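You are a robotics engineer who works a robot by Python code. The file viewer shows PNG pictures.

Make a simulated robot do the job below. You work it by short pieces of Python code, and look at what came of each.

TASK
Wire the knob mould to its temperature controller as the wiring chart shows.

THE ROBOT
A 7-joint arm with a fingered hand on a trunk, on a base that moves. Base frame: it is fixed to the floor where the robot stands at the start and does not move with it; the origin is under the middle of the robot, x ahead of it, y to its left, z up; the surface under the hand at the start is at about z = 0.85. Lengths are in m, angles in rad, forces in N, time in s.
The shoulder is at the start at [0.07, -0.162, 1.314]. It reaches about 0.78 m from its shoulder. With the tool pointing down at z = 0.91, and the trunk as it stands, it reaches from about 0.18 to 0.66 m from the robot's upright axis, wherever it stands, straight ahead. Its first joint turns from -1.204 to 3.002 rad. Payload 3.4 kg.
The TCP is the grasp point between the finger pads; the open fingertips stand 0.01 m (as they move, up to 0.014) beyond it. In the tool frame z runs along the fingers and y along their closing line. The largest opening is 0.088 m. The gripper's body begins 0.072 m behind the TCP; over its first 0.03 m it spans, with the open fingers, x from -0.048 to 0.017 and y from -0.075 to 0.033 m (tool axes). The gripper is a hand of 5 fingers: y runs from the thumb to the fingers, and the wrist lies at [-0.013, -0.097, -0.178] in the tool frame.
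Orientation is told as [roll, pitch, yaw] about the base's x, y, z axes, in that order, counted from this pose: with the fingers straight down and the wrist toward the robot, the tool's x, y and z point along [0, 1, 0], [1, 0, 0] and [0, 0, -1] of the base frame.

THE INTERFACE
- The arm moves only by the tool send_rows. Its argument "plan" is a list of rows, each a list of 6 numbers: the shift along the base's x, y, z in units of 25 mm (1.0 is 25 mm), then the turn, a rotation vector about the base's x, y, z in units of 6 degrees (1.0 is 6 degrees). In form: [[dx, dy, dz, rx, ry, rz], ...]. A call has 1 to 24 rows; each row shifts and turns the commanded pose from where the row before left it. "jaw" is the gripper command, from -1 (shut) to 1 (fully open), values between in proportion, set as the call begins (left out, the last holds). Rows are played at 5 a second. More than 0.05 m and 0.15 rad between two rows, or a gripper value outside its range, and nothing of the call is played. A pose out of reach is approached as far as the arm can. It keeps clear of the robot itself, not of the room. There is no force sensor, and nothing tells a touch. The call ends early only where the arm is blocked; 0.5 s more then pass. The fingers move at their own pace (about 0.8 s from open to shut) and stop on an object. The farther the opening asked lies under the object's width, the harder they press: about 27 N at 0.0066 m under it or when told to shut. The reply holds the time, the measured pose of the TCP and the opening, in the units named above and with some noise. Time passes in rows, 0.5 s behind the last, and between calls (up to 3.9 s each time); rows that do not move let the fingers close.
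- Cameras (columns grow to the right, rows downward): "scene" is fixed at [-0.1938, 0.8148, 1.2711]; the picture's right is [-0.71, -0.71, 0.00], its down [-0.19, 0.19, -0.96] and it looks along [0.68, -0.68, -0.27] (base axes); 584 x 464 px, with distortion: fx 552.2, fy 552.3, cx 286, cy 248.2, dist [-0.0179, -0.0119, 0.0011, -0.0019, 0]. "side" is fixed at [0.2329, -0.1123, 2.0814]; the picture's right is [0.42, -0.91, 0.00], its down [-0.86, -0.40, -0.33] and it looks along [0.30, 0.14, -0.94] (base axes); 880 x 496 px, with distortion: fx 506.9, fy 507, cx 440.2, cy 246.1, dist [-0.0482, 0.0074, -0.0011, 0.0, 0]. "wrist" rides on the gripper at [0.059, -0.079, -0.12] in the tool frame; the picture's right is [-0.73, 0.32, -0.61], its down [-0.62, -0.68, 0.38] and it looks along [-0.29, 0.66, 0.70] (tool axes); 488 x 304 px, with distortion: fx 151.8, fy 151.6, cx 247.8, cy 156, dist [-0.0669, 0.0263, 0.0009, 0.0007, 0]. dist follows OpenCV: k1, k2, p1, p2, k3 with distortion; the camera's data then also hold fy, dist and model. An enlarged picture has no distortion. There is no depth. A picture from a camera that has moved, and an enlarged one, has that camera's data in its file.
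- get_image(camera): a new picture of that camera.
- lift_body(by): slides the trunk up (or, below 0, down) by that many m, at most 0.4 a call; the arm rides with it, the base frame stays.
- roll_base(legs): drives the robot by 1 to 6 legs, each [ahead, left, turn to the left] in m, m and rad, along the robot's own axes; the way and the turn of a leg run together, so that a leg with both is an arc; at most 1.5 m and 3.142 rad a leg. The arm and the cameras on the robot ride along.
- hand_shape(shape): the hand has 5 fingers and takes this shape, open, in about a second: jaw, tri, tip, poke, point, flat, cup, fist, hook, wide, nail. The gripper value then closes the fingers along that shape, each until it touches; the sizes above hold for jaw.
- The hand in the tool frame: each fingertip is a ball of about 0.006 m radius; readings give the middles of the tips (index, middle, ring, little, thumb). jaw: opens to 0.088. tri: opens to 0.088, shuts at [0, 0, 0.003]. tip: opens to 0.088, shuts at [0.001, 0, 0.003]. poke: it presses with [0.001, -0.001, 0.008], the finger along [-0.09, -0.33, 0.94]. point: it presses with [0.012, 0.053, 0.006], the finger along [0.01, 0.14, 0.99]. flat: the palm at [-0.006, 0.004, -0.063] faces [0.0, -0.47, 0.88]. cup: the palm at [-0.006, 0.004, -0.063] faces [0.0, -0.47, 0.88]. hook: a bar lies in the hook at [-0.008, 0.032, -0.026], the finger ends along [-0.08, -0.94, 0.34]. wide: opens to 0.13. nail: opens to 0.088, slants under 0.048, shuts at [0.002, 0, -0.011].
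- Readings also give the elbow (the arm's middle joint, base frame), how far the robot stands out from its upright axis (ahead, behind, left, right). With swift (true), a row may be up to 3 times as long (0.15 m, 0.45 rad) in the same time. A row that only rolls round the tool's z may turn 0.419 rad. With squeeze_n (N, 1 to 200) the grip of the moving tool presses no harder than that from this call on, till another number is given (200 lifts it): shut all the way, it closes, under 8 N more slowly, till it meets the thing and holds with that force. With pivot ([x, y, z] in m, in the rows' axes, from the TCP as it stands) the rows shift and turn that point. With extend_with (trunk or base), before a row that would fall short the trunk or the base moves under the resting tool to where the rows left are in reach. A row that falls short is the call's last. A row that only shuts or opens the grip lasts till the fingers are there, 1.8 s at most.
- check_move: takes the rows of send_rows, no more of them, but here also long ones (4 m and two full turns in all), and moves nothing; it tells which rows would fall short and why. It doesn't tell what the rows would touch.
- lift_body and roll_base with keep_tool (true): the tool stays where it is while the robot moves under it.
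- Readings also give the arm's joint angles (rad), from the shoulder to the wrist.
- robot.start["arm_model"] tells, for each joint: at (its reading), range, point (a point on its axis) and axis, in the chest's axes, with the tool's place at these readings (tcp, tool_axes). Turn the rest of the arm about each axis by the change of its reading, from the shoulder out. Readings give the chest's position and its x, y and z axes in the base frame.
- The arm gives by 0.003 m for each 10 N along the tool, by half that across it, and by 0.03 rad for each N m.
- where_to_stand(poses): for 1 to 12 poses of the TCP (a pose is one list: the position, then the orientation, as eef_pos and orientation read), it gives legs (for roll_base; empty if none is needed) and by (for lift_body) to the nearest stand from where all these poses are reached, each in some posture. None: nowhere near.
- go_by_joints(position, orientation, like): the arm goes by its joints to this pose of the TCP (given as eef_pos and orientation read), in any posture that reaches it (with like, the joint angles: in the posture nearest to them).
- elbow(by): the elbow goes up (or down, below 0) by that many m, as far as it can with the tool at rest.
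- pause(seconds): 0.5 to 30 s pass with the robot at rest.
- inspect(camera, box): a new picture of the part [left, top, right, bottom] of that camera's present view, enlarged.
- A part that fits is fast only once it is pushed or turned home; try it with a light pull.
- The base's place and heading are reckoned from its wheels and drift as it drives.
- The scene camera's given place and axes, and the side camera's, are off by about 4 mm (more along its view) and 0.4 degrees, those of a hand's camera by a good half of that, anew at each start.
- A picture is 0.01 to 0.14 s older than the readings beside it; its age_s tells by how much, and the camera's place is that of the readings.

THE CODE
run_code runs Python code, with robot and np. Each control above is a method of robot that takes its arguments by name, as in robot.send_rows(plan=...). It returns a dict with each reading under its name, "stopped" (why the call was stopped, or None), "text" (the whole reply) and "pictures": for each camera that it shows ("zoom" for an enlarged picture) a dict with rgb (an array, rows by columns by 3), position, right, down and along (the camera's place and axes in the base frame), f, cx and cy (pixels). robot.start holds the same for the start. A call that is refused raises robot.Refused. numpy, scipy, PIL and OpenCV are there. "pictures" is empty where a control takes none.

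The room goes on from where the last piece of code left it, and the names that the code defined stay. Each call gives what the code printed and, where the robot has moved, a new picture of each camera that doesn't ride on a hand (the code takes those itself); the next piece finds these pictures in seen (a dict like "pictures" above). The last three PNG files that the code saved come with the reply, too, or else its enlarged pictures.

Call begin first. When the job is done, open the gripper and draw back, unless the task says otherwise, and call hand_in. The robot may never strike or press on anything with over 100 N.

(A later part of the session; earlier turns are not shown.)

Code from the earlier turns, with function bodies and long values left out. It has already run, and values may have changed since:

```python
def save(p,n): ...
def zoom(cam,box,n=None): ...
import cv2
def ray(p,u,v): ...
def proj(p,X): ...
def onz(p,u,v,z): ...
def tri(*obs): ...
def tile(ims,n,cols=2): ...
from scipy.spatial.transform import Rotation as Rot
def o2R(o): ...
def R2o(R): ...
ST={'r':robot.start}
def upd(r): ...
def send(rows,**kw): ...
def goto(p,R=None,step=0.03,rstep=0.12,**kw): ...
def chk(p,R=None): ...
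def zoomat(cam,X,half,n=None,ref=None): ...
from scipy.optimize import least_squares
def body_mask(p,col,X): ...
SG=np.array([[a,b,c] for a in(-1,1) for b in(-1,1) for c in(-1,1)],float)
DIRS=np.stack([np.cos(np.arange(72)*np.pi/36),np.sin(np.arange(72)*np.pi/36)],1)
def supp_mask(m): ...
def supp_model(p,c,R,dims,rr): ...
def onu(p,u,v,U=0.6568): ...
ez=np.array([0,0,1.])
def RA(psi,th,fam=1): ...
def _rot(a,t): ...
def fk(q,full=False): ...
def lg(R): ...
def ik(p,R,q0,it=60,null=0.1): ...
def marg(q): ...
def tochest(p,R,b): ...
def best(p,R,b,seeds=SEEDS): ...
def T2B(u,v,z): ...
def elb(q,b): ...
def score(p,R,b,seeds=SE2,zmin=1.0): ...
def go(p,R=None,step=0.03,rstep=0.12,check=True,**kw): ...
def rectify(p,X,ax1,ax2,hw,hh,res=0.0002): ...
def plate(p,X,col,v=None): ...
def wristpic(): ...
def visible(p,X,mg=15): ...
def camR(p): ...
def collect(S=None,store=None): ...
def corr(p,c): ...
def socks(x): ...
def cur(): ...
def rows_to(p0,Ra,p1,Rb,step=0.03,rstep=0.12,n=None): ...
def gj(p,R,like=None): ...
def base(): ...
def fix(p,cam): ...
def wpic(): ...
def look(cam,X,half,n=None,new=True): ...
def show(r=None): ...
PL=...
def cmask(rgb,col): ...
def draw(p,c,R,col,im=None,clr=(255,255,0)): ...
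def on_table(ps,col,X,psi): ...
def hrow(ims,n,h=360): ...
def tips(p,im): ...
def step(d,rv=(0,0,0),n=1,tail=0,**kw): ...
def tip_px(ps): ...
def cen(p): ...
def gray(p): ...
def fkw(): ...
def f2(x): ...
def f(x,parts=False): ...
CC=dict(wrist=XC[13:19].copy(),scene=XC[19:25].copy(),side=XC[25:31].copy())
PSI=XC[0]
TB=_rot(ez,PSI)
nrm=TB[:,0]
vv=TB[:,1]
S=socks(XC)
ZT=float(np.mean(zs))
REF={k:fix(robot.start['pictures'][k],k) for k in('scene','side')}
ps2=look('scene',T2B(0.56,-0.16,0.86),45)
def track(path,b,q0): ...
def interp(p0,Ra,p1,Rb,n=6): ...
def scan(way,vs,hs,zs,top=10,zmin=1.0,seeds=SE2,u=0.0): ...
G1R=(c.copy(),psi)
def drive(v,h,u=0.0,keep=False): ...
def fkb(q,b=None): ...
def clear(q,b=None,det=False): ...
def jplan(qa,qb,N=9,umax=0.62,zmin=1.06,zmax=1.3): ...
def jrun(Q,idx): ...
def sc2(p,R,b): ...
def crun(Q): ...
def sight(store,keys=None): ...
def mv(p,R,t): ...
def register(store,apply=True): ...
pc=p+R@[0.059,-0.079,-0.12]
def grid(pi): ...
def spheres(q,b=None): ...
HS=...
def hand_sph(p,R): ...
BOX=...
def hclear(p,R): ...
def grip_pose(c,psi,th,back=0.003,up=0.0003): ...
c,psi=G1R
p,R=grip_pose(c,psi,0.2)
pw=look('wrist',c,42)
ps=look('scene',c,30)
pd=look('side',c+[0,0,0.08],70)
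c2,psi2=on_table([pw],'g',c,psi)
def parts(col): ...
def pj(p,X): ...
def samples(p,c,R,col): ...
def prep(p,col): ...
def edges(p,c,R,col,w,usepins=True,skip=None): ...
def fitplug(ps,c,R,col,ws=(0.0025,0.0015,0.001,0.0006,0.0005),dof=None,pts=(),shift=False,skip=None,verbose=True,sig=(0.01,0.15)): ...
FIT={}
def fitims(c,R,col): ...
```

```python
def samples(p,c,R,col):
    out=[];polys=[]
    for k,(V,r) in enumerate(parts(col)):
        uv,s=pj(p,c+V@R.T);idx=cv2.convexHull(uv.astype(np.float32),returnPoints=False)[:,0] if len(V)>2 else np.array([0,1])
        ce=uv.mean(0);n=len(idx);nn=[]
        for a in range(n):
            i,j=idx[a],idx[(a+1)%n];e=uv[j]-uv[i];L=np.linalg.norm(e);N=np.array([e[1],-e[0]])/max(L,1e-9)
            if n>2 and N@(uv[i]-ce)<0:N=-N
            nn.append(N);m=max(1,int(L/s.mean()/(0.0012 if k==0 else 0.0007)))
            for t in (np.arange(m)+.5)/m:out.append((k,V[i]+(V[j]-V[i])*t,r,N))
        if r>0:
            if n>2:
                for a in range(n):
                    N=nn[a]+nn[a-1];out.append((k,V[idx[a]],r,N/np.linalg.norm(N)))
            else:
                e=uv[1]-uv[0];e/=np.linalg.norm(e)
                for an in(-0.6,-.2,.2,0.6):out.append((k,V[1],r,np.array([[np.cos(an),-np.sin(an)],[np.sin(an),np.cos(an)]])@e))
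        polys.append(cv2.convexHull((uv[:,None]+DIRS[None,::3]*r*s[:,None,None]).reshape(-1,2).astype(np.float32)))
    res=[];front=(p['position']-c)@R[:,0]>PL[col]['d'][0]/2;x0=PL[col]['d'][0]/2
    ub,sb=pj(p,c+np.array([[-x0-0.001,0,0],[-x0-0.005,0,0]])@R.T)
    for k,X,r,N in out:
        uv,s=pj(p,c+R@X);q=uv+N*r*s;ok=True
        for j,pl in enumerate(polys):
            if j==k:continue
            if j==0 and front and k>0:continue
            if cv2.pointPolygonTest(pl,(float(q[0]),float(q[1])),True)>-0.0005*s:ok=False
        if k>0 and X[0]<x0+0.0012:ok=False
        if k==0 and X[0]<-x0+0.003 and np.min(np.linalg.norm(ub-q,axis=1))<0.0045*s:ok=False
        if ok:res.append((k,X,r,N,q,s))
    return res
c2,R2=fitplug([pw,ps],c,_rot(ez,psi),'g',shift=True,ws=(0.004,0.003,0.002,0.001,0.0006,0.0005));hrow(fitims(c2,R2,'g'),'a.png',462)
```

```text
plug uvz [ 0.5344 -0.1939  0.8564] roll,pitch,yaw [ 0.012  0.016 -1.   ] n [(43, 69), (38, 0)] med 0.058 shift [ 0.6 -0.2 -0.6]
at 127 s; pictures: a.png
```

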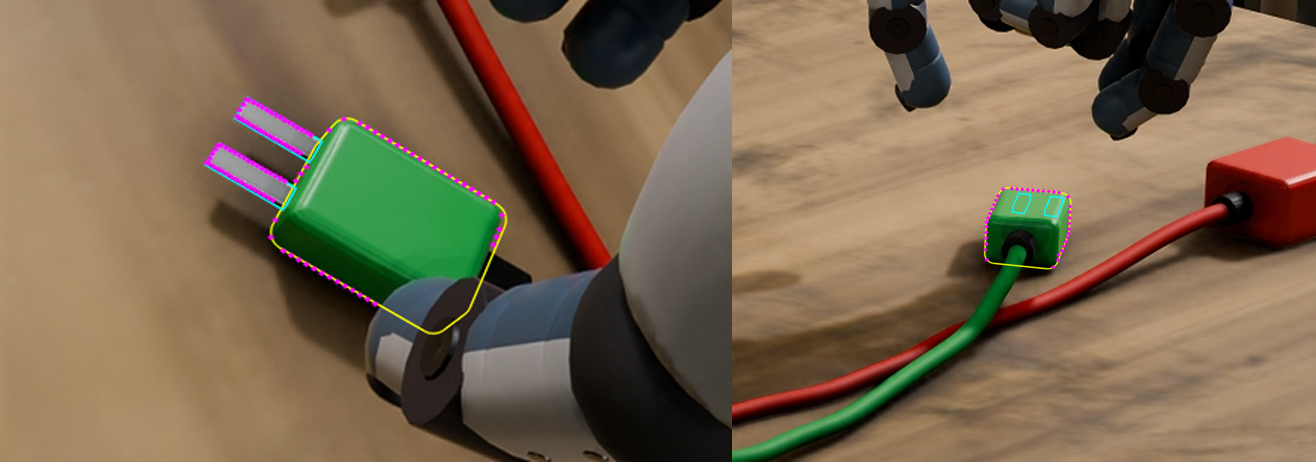

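```python
MW=np.array([0.059,-0.079,-0.12])+np.array([[-0.73,0.32,-0.61],[-0.62,-0.68,0.38],[-0.29,0.66,0.70]]).T@CC['wrist'][:3]
def est():
    p,R=cur();pw=wpic();return (p+pw['position']-R@MW)/2,R
def settle(p,R,n=3,tol=0.0008):
    for i in range(n):
        p0,Ra=est();d=p-p0;rv=lg(R@Ra.T)
        if np.linalg.norm(d)<tol and np.linalg.norm(rv)<0.008:break
        step(d*(0.8 if np.linalg.norm(d)<0.003 else 1),rv,n=max(1,int(np.ceil(np.linalg.norm(d)/0.008))),tail=1)
    print('settle err',np.round(TB.T@(p-est()[0])*1000,1))
def inhand(c,R):
    p,Rt=cur();x=Rt.T@(c-p);Rr=Rt.T@R;print('in hand',np.round(x*1000,1),np.round(Rot.from_matrix(Rr).as_euler('xyz'),3));return x,Rr
def pred():
    p,Rt=cur();return p+Rt@H['x'],Rt@H['R']
H={}
psi2=np.arctan2(R2[1,0],R2[0,0]);p,R=grip_pose(c2-FIT['sh'],psi2,0.2);print(hclear(p,R))
go(p+[0,0,0.004],R,step=0.008);settle(p+[0,0,0.002],R);step([0,0,-0.002],tail=1);show()
ps0=look('scene',c2+[0,0,.01],30)
H['x'],H['R']=inhand(c2,R2)
send([[0]*6]*2,jaw=-1,squeeze_n=25);show();print(ST['r']['fingertips'])
step([0,0,0.02],n=4,tail=2);show()
def meas(col,cams=('wrist','scene'),n='a.png',ws=(0.003,0.002,0.001,0.0006,0.0005),extra=(),aim=None,h=400,**kw):
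    c,R=pred();X=c+R[:,0]*0.006
    ps=[look(k,X if(aim is None or k=='wrist') else aim,dict(wrist=46,scene=30,side=40)[k]) for k in cams]
    c,R=fitplug(ps,c,R,col,shift=True,ws=ws,**kw);H['x'],H['R']=inhand(c,R);H['c']=c;H['Rw']=R
    if n:hrow(list(extra)+fitims(c,R,col),n,h)
    return c,R
meas('g',extra=[ps0['rgb']])
```

```text
[0.031 0.045 0.074 0.049 0.011]
settle err [ 0.2  0.  -0.1]
t 130.4 uvz [ 0.5317 -0.1913  0.8624] ori [ 0.201 -0.005 -2.649] w 0.0348 q [-0.92, 1.51, -1.19, 1.09, -0.06, 0.79, -0.7]  
in hand [ 2.4 -1.   6.6] [-3.125 -0.217  0.   ]
t 132.3 uvz [ 0.5299 -0.192   0.8626] ori [ 0.203 -0.007 -2.651] w 0.0096 q [-0.92, 1.5, -1.19, 1.09, -0.06, 0.79, -0.7]  
[[0.0058, 0.0118, 0.0026], [-0.0075, 0.0133, 0.0035], [-0.0205, -0.0064, -0.0511], [-0.0303, -0.0068, -0.0558], [-0.0016, -0.0111, 0.0029]]
t 133.7 uvz [ 0.5322 -0.192   0.8809] ori [ 0.202 -0.004 -2.652] w 0.0098 q [-0.98, 1.56, -1.22, 1.16, 0.06, 0.78, -0.79]  
plug uvz [ 0.5349 -0.1943  0.8753] roll,pitch,yaw [ 0.033  0.044 -1.151] n [(35, 68), (31, 0)] med 0.049 shift [1.  0.1 1.2]
in hand [ 2.1 -1.   6.2] [-3.135 -0.244  0.152]
at 134 s; pictures: scene, side, a.png
```

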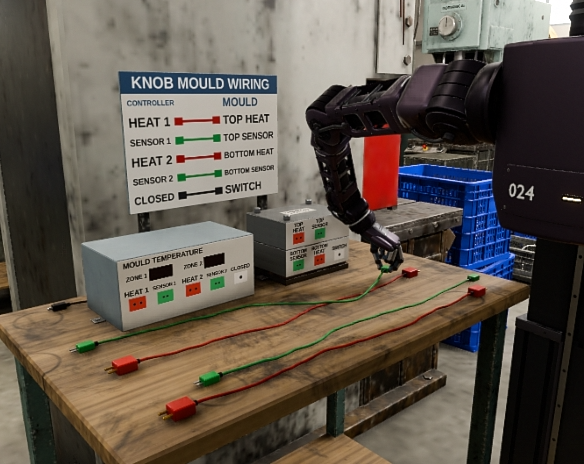

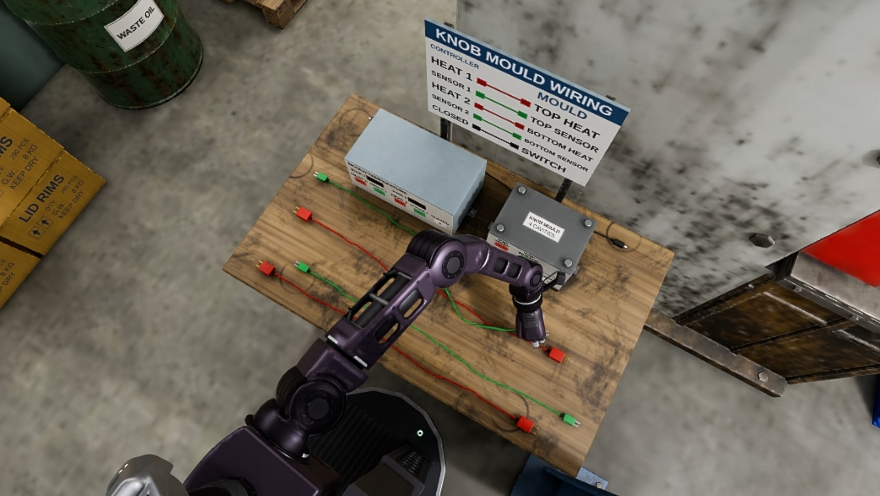

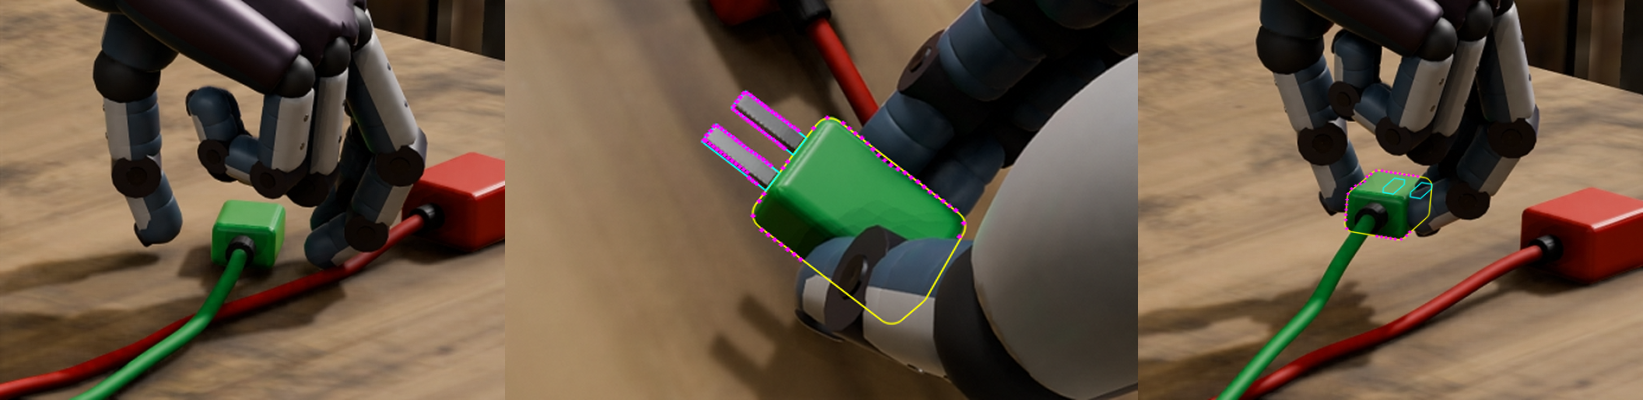

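```python
def toolfor(c,R):
    Rt=R@H['R'].T;return c-Rt@H['x'],Rt
def tipoff(col): return PL[col]['d'][0]/2+PL[col]['pl']
def pre(k,col,d): return S[k]-nrm*(tipoff(col)+d)
def pathclear(p1,R1):
    p0,Ra=cur();return np.min([hclear(p,R) for p,R in interp(p0,Ra,p1,R1,10)],0)
def gosafe(p,R,mn=0.004,**kw):
    cl=pathclear(p,R)
    if cl.min()<mn:raise RuntimeError('clearance '+str(cl))
    return go(p,R,**kw)
print('final clearance',hclear(*toolfor(pre('bs','g',-0.012),TB)))
gosafe(*toolfor(T2B(0.53,-0.13,0.905),_rot(ez,PSI-0.6)),step=0.015,rstep=0.08)
gosafe(*toolfor(T2B(0.56,-0.04,0.9),TB),step=0.015,rstep=0.08)
gosafe(*toolfor(pre('bs','g',0.03),TB),step=0.01,rstep=0.08);step([0,0,0],tail=2);show()
c,R=meas('g',cams=('wrist','scene'),aim=S['bs']-0.02*nrm,h=462)
```

```text
final clearance [0.076 0.047 0.026 0.016 0.036]
t 140.9 uvz [ 0.5965 -0.0288  0.8953] ori [ 0.246 -0.041 -1.498] w 0.0001 q [-0.81, 1.93, -1.04, 1.76, -2.05, 0.42, 0.5]  
plug uvz [ 0.5985 -0.0274  0.8925] roll,pitch,yaw [ 0.447 -0.191  0.07 ] n [(1, 18), (7, 6)] med 0.149 shift [-0.3 -0.  -0.8]
in hand [ 1.5 -1.2  3.2] [-2.674 -0.058  0.088]
at 141 s; pictures: scene, side, a.png
```

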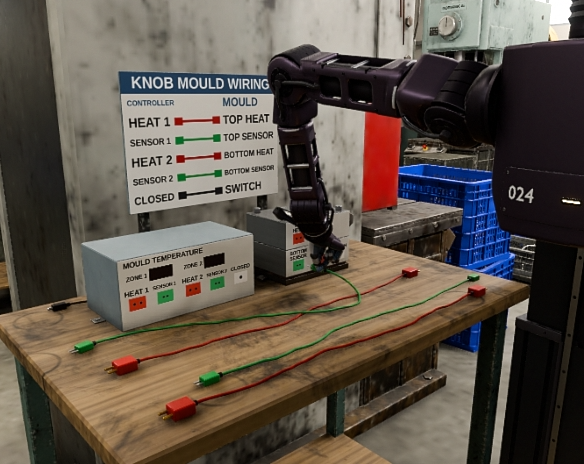

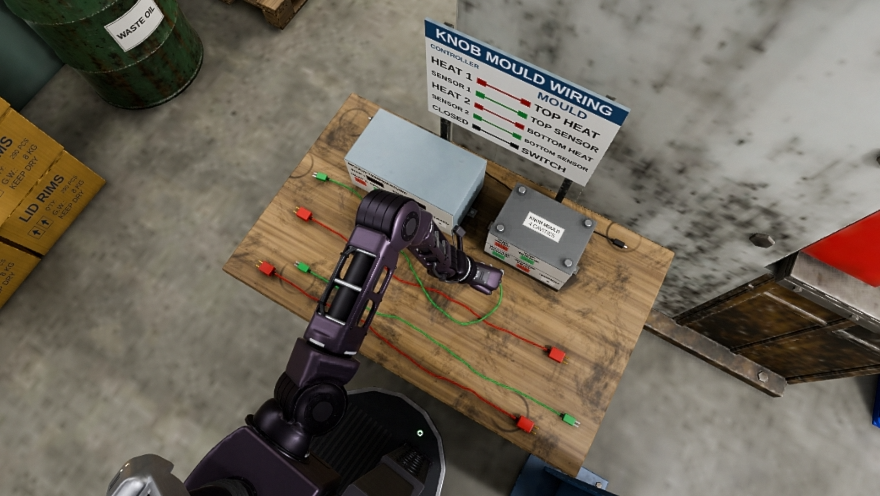

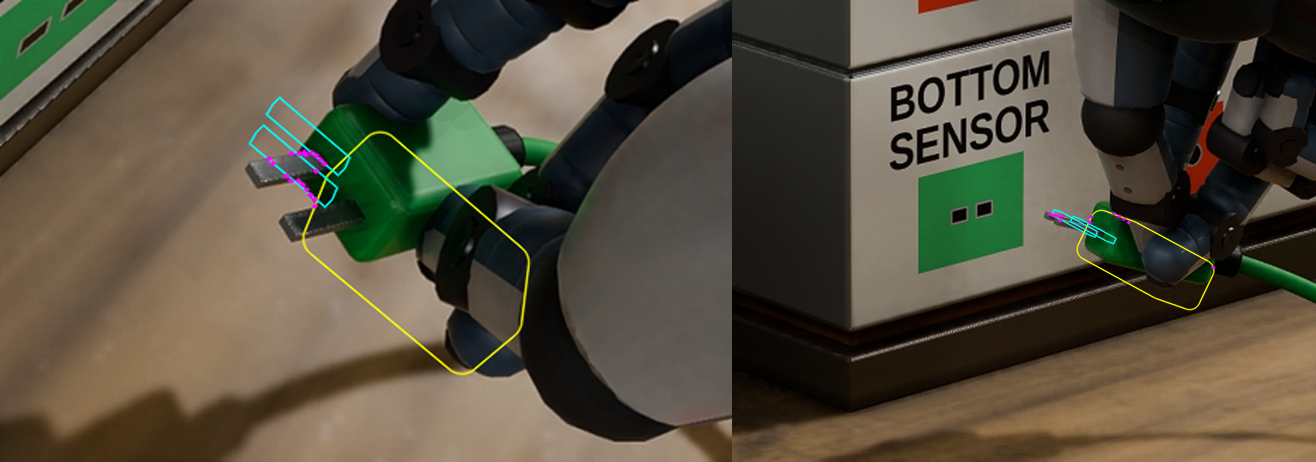

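```python
print(ST['r']['fingertips'])
p,R=cur()
gosafe(T2B(0.55,-0.06,0.89),step=0.01)
gosafe(T2B(0.55,-0.06,0.868),step=0.006);show()
ps=look('scene',cur()[0],30)
send([[0]*6]*2,jaw=-0.2);step([0,0,0.06],n=4);show()
ps2=look('scene',T2B(0.55,-0.08,0.86),50)
hrow([ps['rgb'],ps2['rgb'],wpic()['rgb']],'a.png',360)
```

```text
[[0.0159, 0.0153, 0.0047], [-0.0078, -0.0057, -0.0042], [-0.0224, -0.004, -0.0551], [-0.0312, -0.0052, -0.0593], [-0.0004, 0.004, -0.0017]]
Traceback (most recent call last):
  File "code41", line 3, in <module>
    gosafe(T2B(0.55,-0.06,0.89),step=0.01)
    ~~~~~~^^^^^^^^^^^^^^^^^^^^^^^^^^^^^^^^
TypeError: gosafe() missing 1 required positional argument: 'R'
at 141 s; pictures: none, as the robot has not moved
```

```python
p,R=cur()
gosafe(T2B(0.55,-0.06,0.89),R,step=0.01)
gosafe(T2B(0.55,-0.06,0.868),R,step=0.006);show()
ps=look('scene',cur()[0],30)
send([[0]*6]*2,jaw=-0.2);step([0,0,0.06],n=4);show()
ps2=look('scene',T2B(0.55,-0.08,0.86),50)
hrow([ps['rgb'],ps2['rgb'],wpic()['rgb']],'a.png',360)
```

```text
t 143.8 uvz [ 0.5509 -0.0599  0.8696] ori [ 0.246 -0.041 -1.498] w 0.0 q [-0.67, 1.8, -1.16, 1.85, -2.38, 0.57, 0.78]  
t 147.1 uvz [ 0.55   -0.0587  0.9287] ori [ 0.249 -0.04  -1.498] w 0.036 q [-0.61, 1.98, -1.32, 2.0, -2.48, 0.47, 0.89]
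at 147 s; pictures: scene, side, a.png
```

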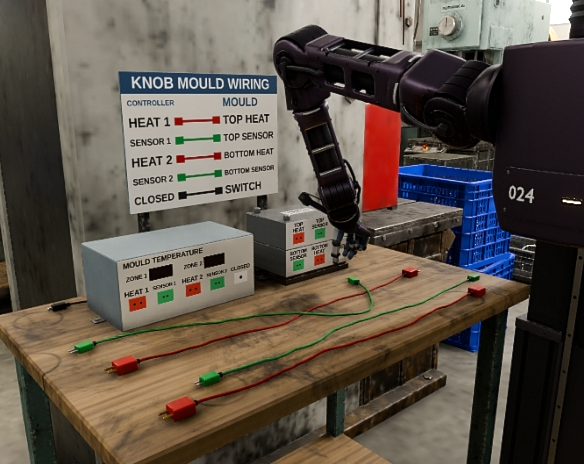

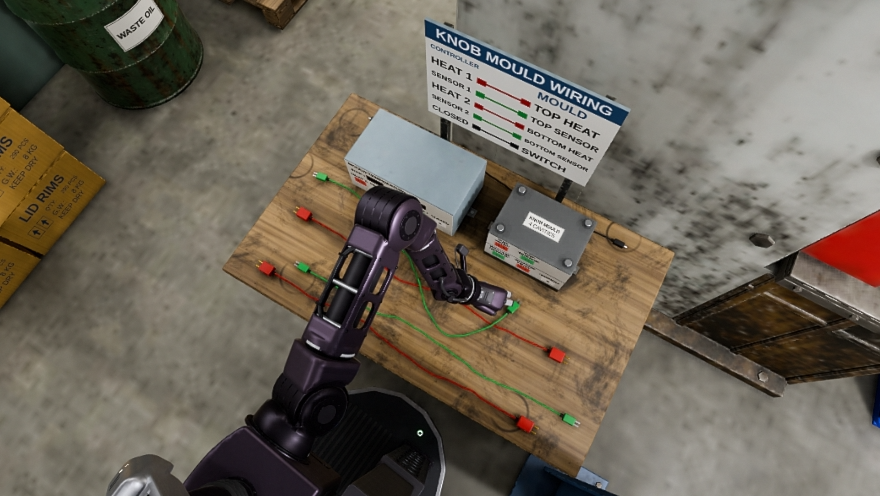

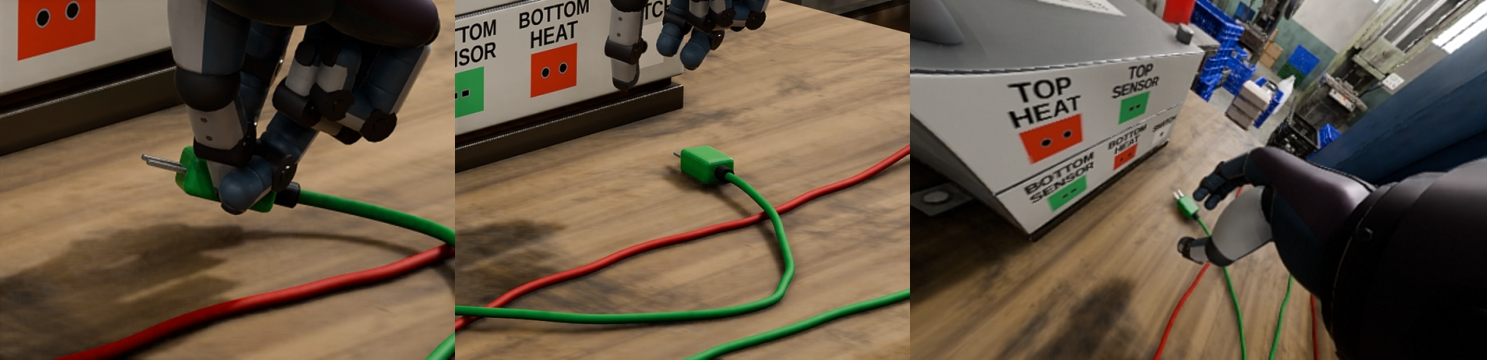

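```python
def locate(col,X,psi,cams=('wrist','scene'),n='a.png'):
    X=np.r_[X[:2],ZT+PL[col]['d'][2]/2]
    ps=[look(k,X,dict(wrist=46,scene=30,side=30)[k]) for k in cams]
    c=X
    if col!='k':c,psi=on_table(ps[:1] if cams[0]=='side' else ps,col,X,psi)
    c,R=fitplug(ps,c,_rot(ez,psi),col,shift=True,ws=(0.004,0.003,0.002,0.001,0.0006,0.0005))
    if n:hrow(fitims(c,R,col),n,330)
    return c,R,np.arctan2(R[1,0],R[0,0])
c,Rp,psi=locate('g',onz(REF['side'],514,306,ZT+0.01),-0.35,cams=('wrist','scene'))
p,R=grip_pose(c-FIT['sh'],psi,0.13,back=0.0005);print(hclear(p,R))
gosafe(p+[0,0,0.03],R);c,Rp,psi=locate('g',c,psi)
```

```text
plug uvz [ 0.5653 -0.1137  0.8553] psi -0.557 rms 2.82
plug uvz [ 0.565  -0.1151  0.8563] roll,pitch,yaw [-0.005  0.049 -0.331] n [(35, 63), (43, 10)] med 0.051 shift [0.9 0.4 1.5]
[0.056 0.058 0.073 0.051 0.   ]
plug uvz [ 0.5652 -0.1161  0.8553] psi -0.344 rms 1.93
plug uvz [ 0.5652 -0.1152  0.8562] roll,pitch,yaw [ 0.025  0.052 -0.329] n [(41, 69), (42, 10)] med 0.065 shift [ 0.6 -0.1 -1.3]
at 149 s; pictures: scene, side, a.png
```

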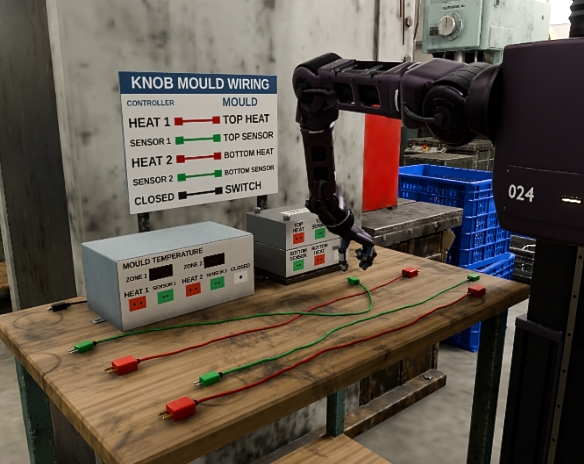

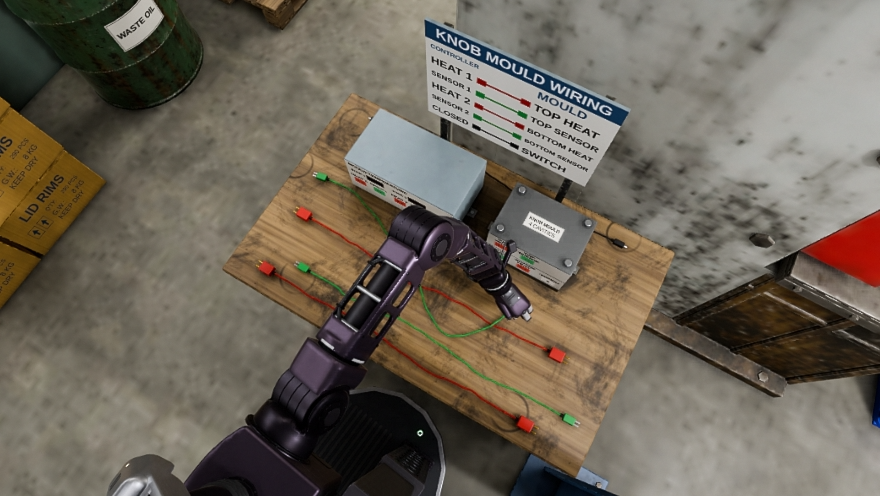

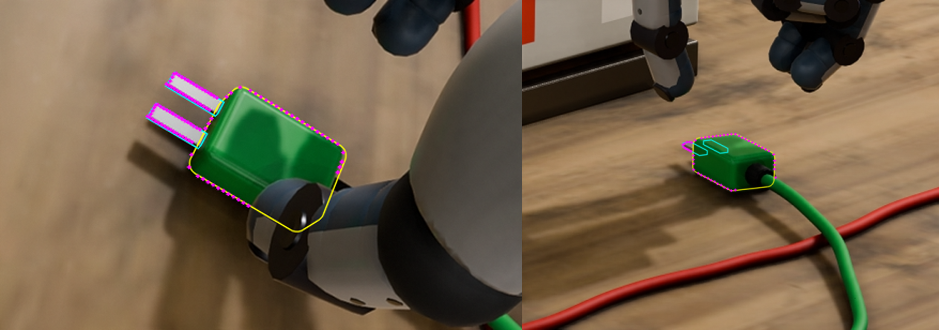

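```python
def grasp(c,Rp,col,th,back=0.0005,sq=15,up=0.0003):
    psi=np.arctan2(Rp[1,0],Rp[0,0]);p,R=grip_pose(c-FIT['sh']*[.5,.5,0],psi,th,back,up);print('clear',hclear(p,R))
    gosafe(p+[0,0,0.02],R);gosafe(p+[0,0,0.004],R,step=0.008);settle(p+[0,0,0.002],R);step([0,0,-0.002],tail=1);show()
    H['x'],H['R']=inhand(c,Rp)
    send([[0]*6]*2,jaw=-1,squeeze_n=sq);print(ST['r']['width'],np.array(ST['r']['fingertips'])[[0,1,4]].tolist())
def ft(): print('w',ST['r']['width'],(np.array(ST['r']['fingertips'])[[0,1,4]]*1000).round(1).tolist())
grasp(c,Rp,'g',0.19)
step([0,0,0.008],n=2,tail=2);ft();meas('g',n='a.png')
for i in range(3):
    upd(robot.pause(seconds=3));ft();meas('g',n='b.png')
```

```text
clear [0.064 0.066 0.074 0.05  0.008]
settle err [ 1.1 -0.1 -0.5]
t 153.3 uvz [ 0.5625 -0.115   0.8613] ori [ 0.193 -0.001 -1.984] w 0.036 q [-0.48, 1.7, -1.41, 1.5, -1.11, 0.4, -0.19]  
in hand [ 1.5 -0.7  5.5] [-3.114 -0.245 -0.007]
0.0126 [[0.0068, 0.0103, 0.0032], [-0.0069, 0.0106, 0.0024], [-0.0007, -0.015, 0.0019]]
w 0.012 [[6.8, 9.9, 4.5], [-7.7, 11.2, 2.8], [-0.7, -15.0, 1.9]]
plug uvz [ 0.5651 -0.1121  0.8644] roll,pitch,yaw [-0.002  0.049 -0.3  ] n [(31, 68), (33, 2)] med 0.063 shift [1.2 2.9 2.3]
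in hand [-0.5 -2.9  5.7] [-3.136 -0.242 -0.034]
w 0.0112 [[7.1, 7.9, 3.2], [-7.0, 11.1, 3.3], [-1.6, -15.6, 1.9]]
plug uvz [ 0.5632 -0.1102  0.8647] roll,pitch,yaw [-0.027  0.047 -0.245] n [(31, 69), (33, 1)] med 0.073 shift [-0.2  4.7  3.3]
in hand [-2.9 -4.1  4.8] [ 3.133 -0.239 -0.091]
w 0.0112 [[6.9, 10.2, 3.7], [-7.0, 11.1, 3.3], [-0.4, -15.1, 2.2]]
plug uvz [ 0.5638 -0.1108  0.8645] roll,pitch,yaw [-0.03   0.047 -0.262] n [(32, 68), (34, 2)] med 0.083 shift [0.3 4.3 3.2]
in hand [-2.1 -3.8  5.1] [ 3.126 -0.239 -0.074]
w 0.0113 [[6.7, 10.3, 3.1], [-7.0, 9.9, 2.9], [-0.2, -15.2, 1.6]]
plug uvz [ 0.5642 -0.1105  0.8648] roll,pitch,yaw [-0.019  0.04  -0.3  ] n [(32, 68), (33, 2)] med 0.066 shift [-0.1  4.4  2.9]
in hand [-1.8 -4.2  4.9] [ 3.13  -0.233 -0.034]
at 165 s; pictures: scene, side, a.png, b.png
```

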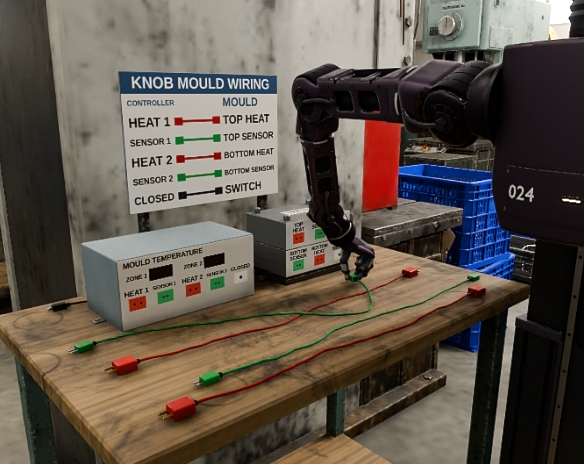

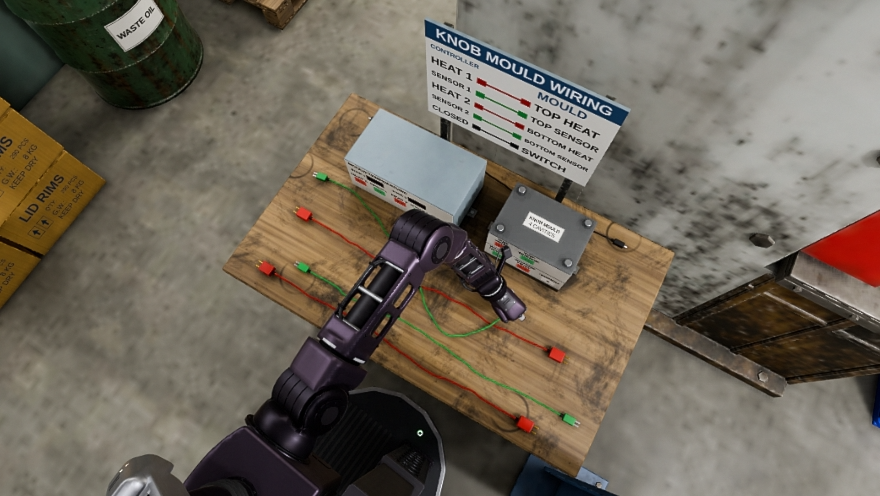

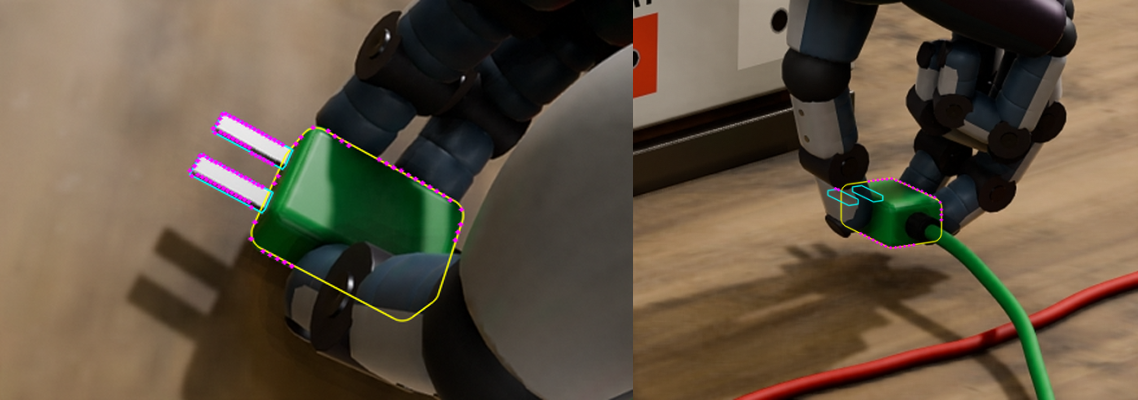

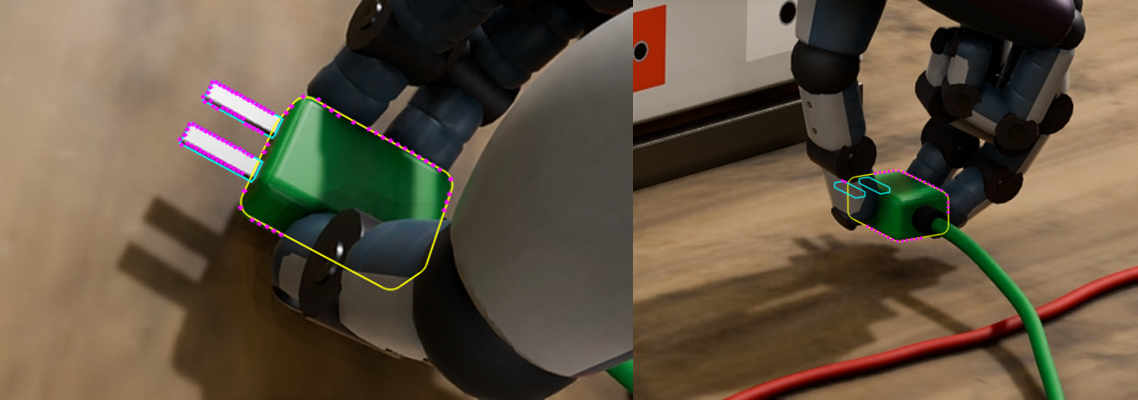

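```python
PL['g']['pw']=(0.003,0.001)
def fitplug(ps,c,R,col,ws=(0.0025,0.0015,0.001,0.0006,0.0005),pts=(),shift=True,skip=None,verbose=True,sig=(0.01,0.15),wperp=2.0):
    c=np.array(c,float);c0=c.copy();Rs=R.copy();base_=list(ps);sh=np.zeros(3)
    for p in base_:prep(p,col)
    wr=[p for p in base_ if p['cam']=='wrist'];dr=(c-wr[0]['position']) if wr else ez;dr=dr/np.linalg.norm(dr)
    single=len(base_)==1
    for it,w in enumerate(ws):
        cur_=[mv(p,np.eye(3),sh) if p['cam']=='wrist' else p for p in base_]
        E=[edges(p,c,R,col,w,w<=0.0012 or col=='k',skip) for p in cur_]
        A=[tuple(np.array([e[j] for e in Ei]) for j in(1,2,3,4)) if Ei else None for Ei in E];fs=max(0.15,w*250)
        def un(x): return c+x[:3],Rot.from_rotvec(x[3:6]).as_matrix()@R
        def f(x):
            cc,RR=un(x);o=[np.zeros(1)]
            for p,a in zip(cur_,A):
                if a is None:continue
                uv,s=pj(p,cc+a[0]@RR.T-(x[6:] if p['cam']=='wrist' else 0));r=(((uv-a[3])*a[2]).sum(1)/s+a[1])*1000
                o.append(np.sign(r)*fs*np.sqrt(np.log1p((r/fs)**2)))
            for i,X,uv0 in pts:
                p=cur_[i];uv,s=pj(p,cc+RR@np.array(X)-(x[6:] if p['cam']=='wrist' else 0));o+=[(uv-uv0)/s*1000*2]
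            s_=sh+x[6:];al=s_@dr
            return np.r_[np.concatenate(o),(cc-c0)/sig[0]*0.15,lg(RR@Rs.T)/sig[1]*0.15,(s_-al*dr)*1000*wperp,al*1000*(2 if single else 0.1)]
        o=least_squares(f,np.zeros(9),x_scale=[.001]*3+[.05]*3+[.001]*3);c,R=un(o.x);sh=sh+o.x[6:]
    cur_=[mv(p,np.eye(3),sh) if p['cam']=='wrist' else p for p in base_];al=sh@dr
    if verbose:
        e=Rot.from_matrix(TB.T@R).as_euler('xyz');print('plug uvz',TB.T@c,'rpy',np.round(e,3),'n',[(sum(e_[0]==0 for e_ in Ei),sum(e_[0]>0 for e_ in Ei)) for Ei in E],'med',round(float(np.median(np.abs(o.fun[:-10]))),3),'along',round(al*1000,1),'perp',np.round(TB.T@(sh-al*dr)*1000,1))
    FIT['E']=E;FIT['ps']=cur_;FIT['sh']=sh-al*dr
    return c,R
for i in range(8):
    upd(robot.pause(seconds=0.5));ft();meas('g',n='b.png' if i==7 else None)
```

```text
w 0.012 [[6.7, 10.3, 3.1], [-6.6, 10.6, 2.1], [-0.2, -15.2, 1.6]]
plug uvz [ 0.5648 -0.1139  0.8638] rpy [ 0.069  0.023 -0.277] n [(31, 68), (31, 5)] med 0.115 along -1.6 perp [ 0.1  0.1 -0.1]
in hand [-0.3 -1.1  6.2] [-3.06  -0.216 -0.057]
w 0.0121 [[6.7, 10.3, 3.1], [-6.6, 10.6, 2.1], [-0.2, -15.2, 1.6]]
plug uvz [ 0.5647 -0.1138  0.8639] rpy [ 0.072  0.023 -0.277] n [(30, 68), (31, 5)] med 0.128 along -1.7 perp [ 0.1  0.1 -0.1]
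in hand [-0.4 -1.2  6.1] [-3.058 -0.216 -0.057]
w 0.0121 [[6.7, 10.3, 3.1], [-6.6, 10.6, 2.1], [-0.2, -15.2, 1.6]]
plug uvz [ 0.5647 -0.1138  0.8639] rpy [ 0.068  0.023 -0.278] n [(31, 68), (31, 5)] med 0.124 along -1.7 perp [ 0.1  0.1 -0.1]
in hand [-0.4 -1.2  6.1] [-3.062 -0.216 -0.057]
w 0.0121 [[6.7, 10.3, 3.1], [-6.6, 10.6, 2.1], [-0.2, -15.2, 1.6]]
plug uvz [ 0.5647 -0.1138  0.8639] rpy [ 0.072  0.022 -0.276] n [(31, 67), (29, 5)] med 0.123 along -1.4 perp [ 0.1  0.1 -0.1]
in hand [-0.4 -1.2  6. ] [-3.057 -0.214 -0.058]
w 0.0121 [[6.7, 10.3, 3.1], [-6.6, 10.6, 2.1], [-0.2, -15.2, 1.6]]
plug uvz [ 0.5647 -0.1138  0.8639] rpy [ 0.07   0.024 -0.279] n [(33, 68), (31, 5)] med 0.129 along -1.6 perp [ 0.1  0.1 -0.1]
in hand [-0.4 -1.2  6.1] [-3.06  -0.217 -0.056]
w 0.0121 [[6.7, 10.3, 3.1], [-6.6, 10.6, 2.1], [-0.2, -15.2, 1.6]]
plug uvz [ 0.5647 -0.1138  0.8639] rpy [ 0.074  0.022 -0.276] n [(33, 68), (29, 5)] med 0.124 along -1.5 perp [ 0.1  0.1 -0.1]
in hand [-0.4 -1.2  6. ] [-3.055 -0.214 -0.058]
w 0.0121 [[6.7, 10.3, 3.1], [-6.6, 10.6, 2.1], [-0.2, -15.2, 1.6]]
plug uvz [ 0.5647 -0.1138  0.8639] rpy [ 0.075  0.023 -0.277] n [(30, 68), (31, 5)] med 0.119 along -1.6 perp [ 0.1  0.1 -0.1]
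in hand [-0.4 -1.2  6. ] [-3.054 -0.216 -0.057]
w 0.0121 [[6.7, 10.3, 3.1], [-6.6, 10.6, 2.1], [-0.2, -15.2, 1.6]]
plug uvz [ 0.5648 -0.1137  0.8639] rpy [ 0.055  0.024 -0.28 ] n [(32, 68), (30, 5)] med 0.125 along -1.7 perp [ 0.1  0.1 -0.1]
in hand [-0.3 -1.4  6. ] [-3.075 -0.216 -0.054]
at 169 s; pictures: scene, side, b.png
```

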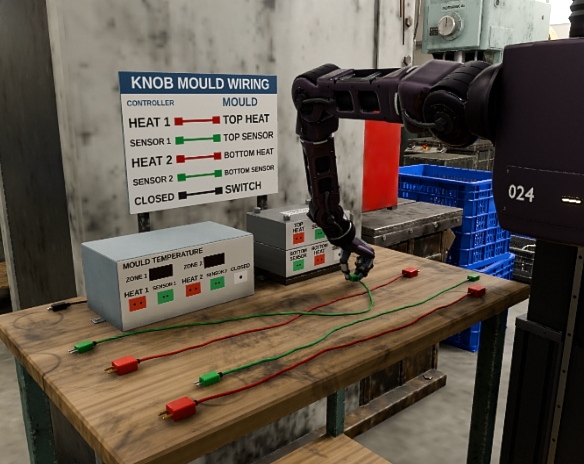

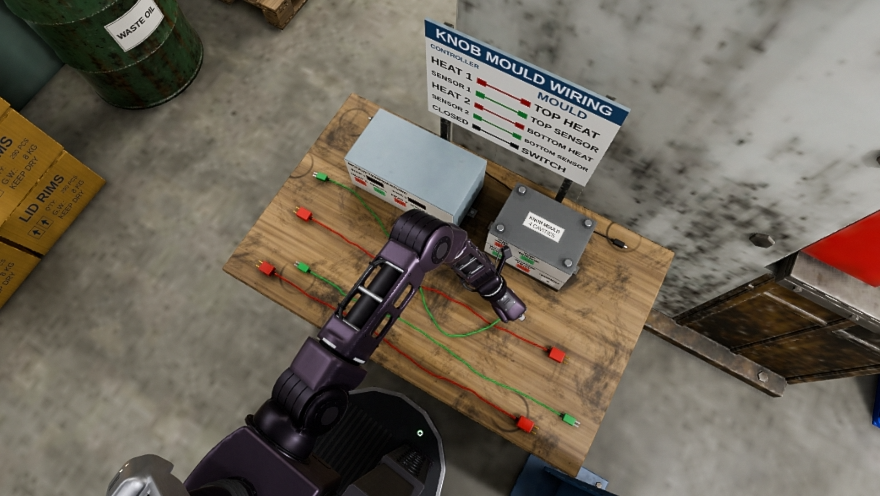

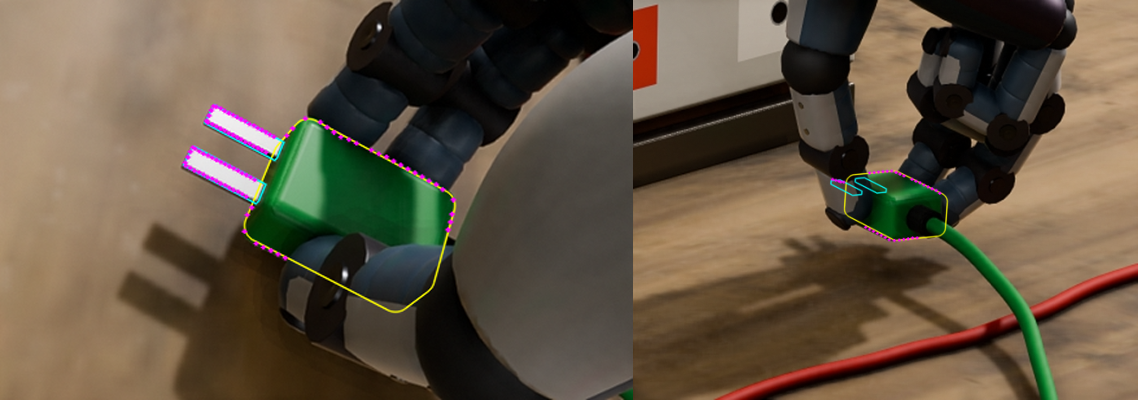

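```python
def fitplug(ps,c,R,col,ws=(0.0025,0.0015,0.001,0.0006,0.0005),pts=(),shift=True,skip=None,verbose=True,sig=(0.01,0.15)):
    c=np.array(c,float);c0=c.copy();Rs=R.copy();base_=list(ps);sh=np.zeros(3)
    for p in base_:prep(p,col)
    nz=lambda a:a/np.linalg.norm(a)
    wr=[p for p in base_ if p['cam']=='wrist'];ot=[p for p in base_ if p['cam']!='wrist']
    if wr and len(ot)==1:
        e1=nz(c-wr[0]['position']);e2=nz(np.cross(e1,c-ot[0]['position']));Wt=np.array([e1*0.1,e2*0.1,np.cross(e1,e2)*5])
    elif wr and len(ot)==2: Wt=np.eye(3)*0.1
    else: Wt=np.eye(3)*5
    for it,w in enumerate(ws):
        cur_=[mv(p,np.eye(3),sh) if p['cam']=='wrist' else p for p in base_]
        E=[edges(p,c,R,col,w,w<=0.0012 or col=='k',skip) for p in cur_]
        A=[tuple(np.array([e[j] for e in Ei]) for j in(1,2,3,4)) if Ei else None for Ei in E];fs=max(0.15,w*250)
        def un(x): return c+x[:3],Rot.from_rotvec(x[3:6]).as_matrix()@R
        def f(x):
            cc,RR=un(x);o=[np.zeros(1)]
            for p,a in zip(cur_,A):
                if a is None:continue
                uv,s=pj(p,cc+a[0]@RR.T-(x[6:] if p['cam']=='wrist' else 0));r=(((uv-a[3])*a[2]).sum(1)/s+a[1])*1000
                o.append(np.sign(r)*fs*np.sqrt(np.log1p((r/fs)**2)))
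            for i,X,uv0 in pts:
                p=cur_[i];uv,s=pj(p,cc+RR@np.array(X)-(x[6:] if p['cam']=='wrist' else 0));o+=[(uv-uv0)/s*1000*2]
            return np.r_[np.concatenate(o),(cc-c0)/sig[0]*0.15,lg(RR@Rs.T)/sig[1]*0.15,Wt@(sh+x[6:])*1000]
        o=least_squares(f,np.zeros(9),x_scale=[.001]*3+[.05]*3+[.001]*3);c,R=un(o.x);sh=sh+o.x[6:]
    cur_=[mv(p,np.eye(3),sh) if p['cam']=='wrist' else p for p in base_]
    dr=nz(c-wr[0]['position']) if wr else ez;al=sh@dr
    if verbose:
        e=Rot.from_matrix(TB.T@R).as_euler('xyz');print('plug uvz',TB.T@c,'rpy',np.round(e,3),'n',[(sum(e_[0]==0 for e_ in Ei),sum(e_[0]>0 for e_ in Ei)) for Ei in E],'med',round(float(np.median(np.abs(o.fun[:-9]))),3),'along',round(al*1000,1),'perp',np.round(TB.T@(sh-al*dr)*1000,1))
    FIT['E']=E;FIT['ps']=cur_;FIT['sh']=sh-al*dr
    return c,R
meas('g',n=None)
gosafe(*toolfor(T2B(0.56,-0.09,0.895),_rot(ez,PSI-0.15)),step=0.01,rstep=0.06);ft()
gosafe(*toolfor(T2B(0.57,-0.025,0.893),TB),step=0.01,rstep=0.06);ft();meas('g',n=None)
gosafe(*toolfor(pre('bs','g',0.03),TB),step=0.008,rstep=0.06);step([0,0,0],tail=2);show();ft()
c,R=meas('g',cams=('wrist','scene'),aim=S['bs']-0.02*nrm,h=462)
save(look('wrist',S['bs']-0.015*nrm,60),'b.png')
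```

```text
plug uvz [ 0.5657 -0.1127  0.864 ] rpy [ 0.     0.031 -0.274] n [(33, 68), (33, 3)] med 0.094 along -3.1 perp [ 0.7  1.  -0.7]
in hand [ 0.2 -2.6  6.1] [-3.129 -0.224 -0.061]
w 0.0121 [[6.7, 10.3, 3.1], [-6.6, 10.6, 2.1], [-0.2, -15.2, 1.6]]
w 0.0121 [[6.7, 10.3, 3.1], [-6.6, 10.6, 2.1], [-1.0, -14.8, 2.0]]
plug uvz [ 0.5703 -0.0264  0.8928] rpy [-0.008  0.005  0.008] n [(32, 68), (32, 18)] med 0.076 along -3.8 perp [ 0.7  1.1 -0.8]
in hand [-0.6 -2.7  4.2] [-3.137 -0.228 -0.068]
t 174.5 uvz [ 0.5983 -0.0264  0.8978] ori [ 0.227  0.009 -1.716] w 0.013 q [-0.65, 1.92, -1.13, 1.67, -1.48, 0.44, 0.06]  
w 0.013 [[6.4, 10.0, 3.0], [-8.5, 10.4, 3.4], [-1.0, -14.8, 2.0]]
plug uvz [ 0.5988 -0.0245  0.8922] rpy [ 0.015  0.007 -0.034] n [(31, 68), (31, 10)] med 0.064 along -3.8 perp [ 0.2  0.3 -0.2]
in hand [-0.9 -1.9  5.5] [-3.128 -0.234 -0.033]
at 175 s; pictures: scene, side, a.png, b.png
```

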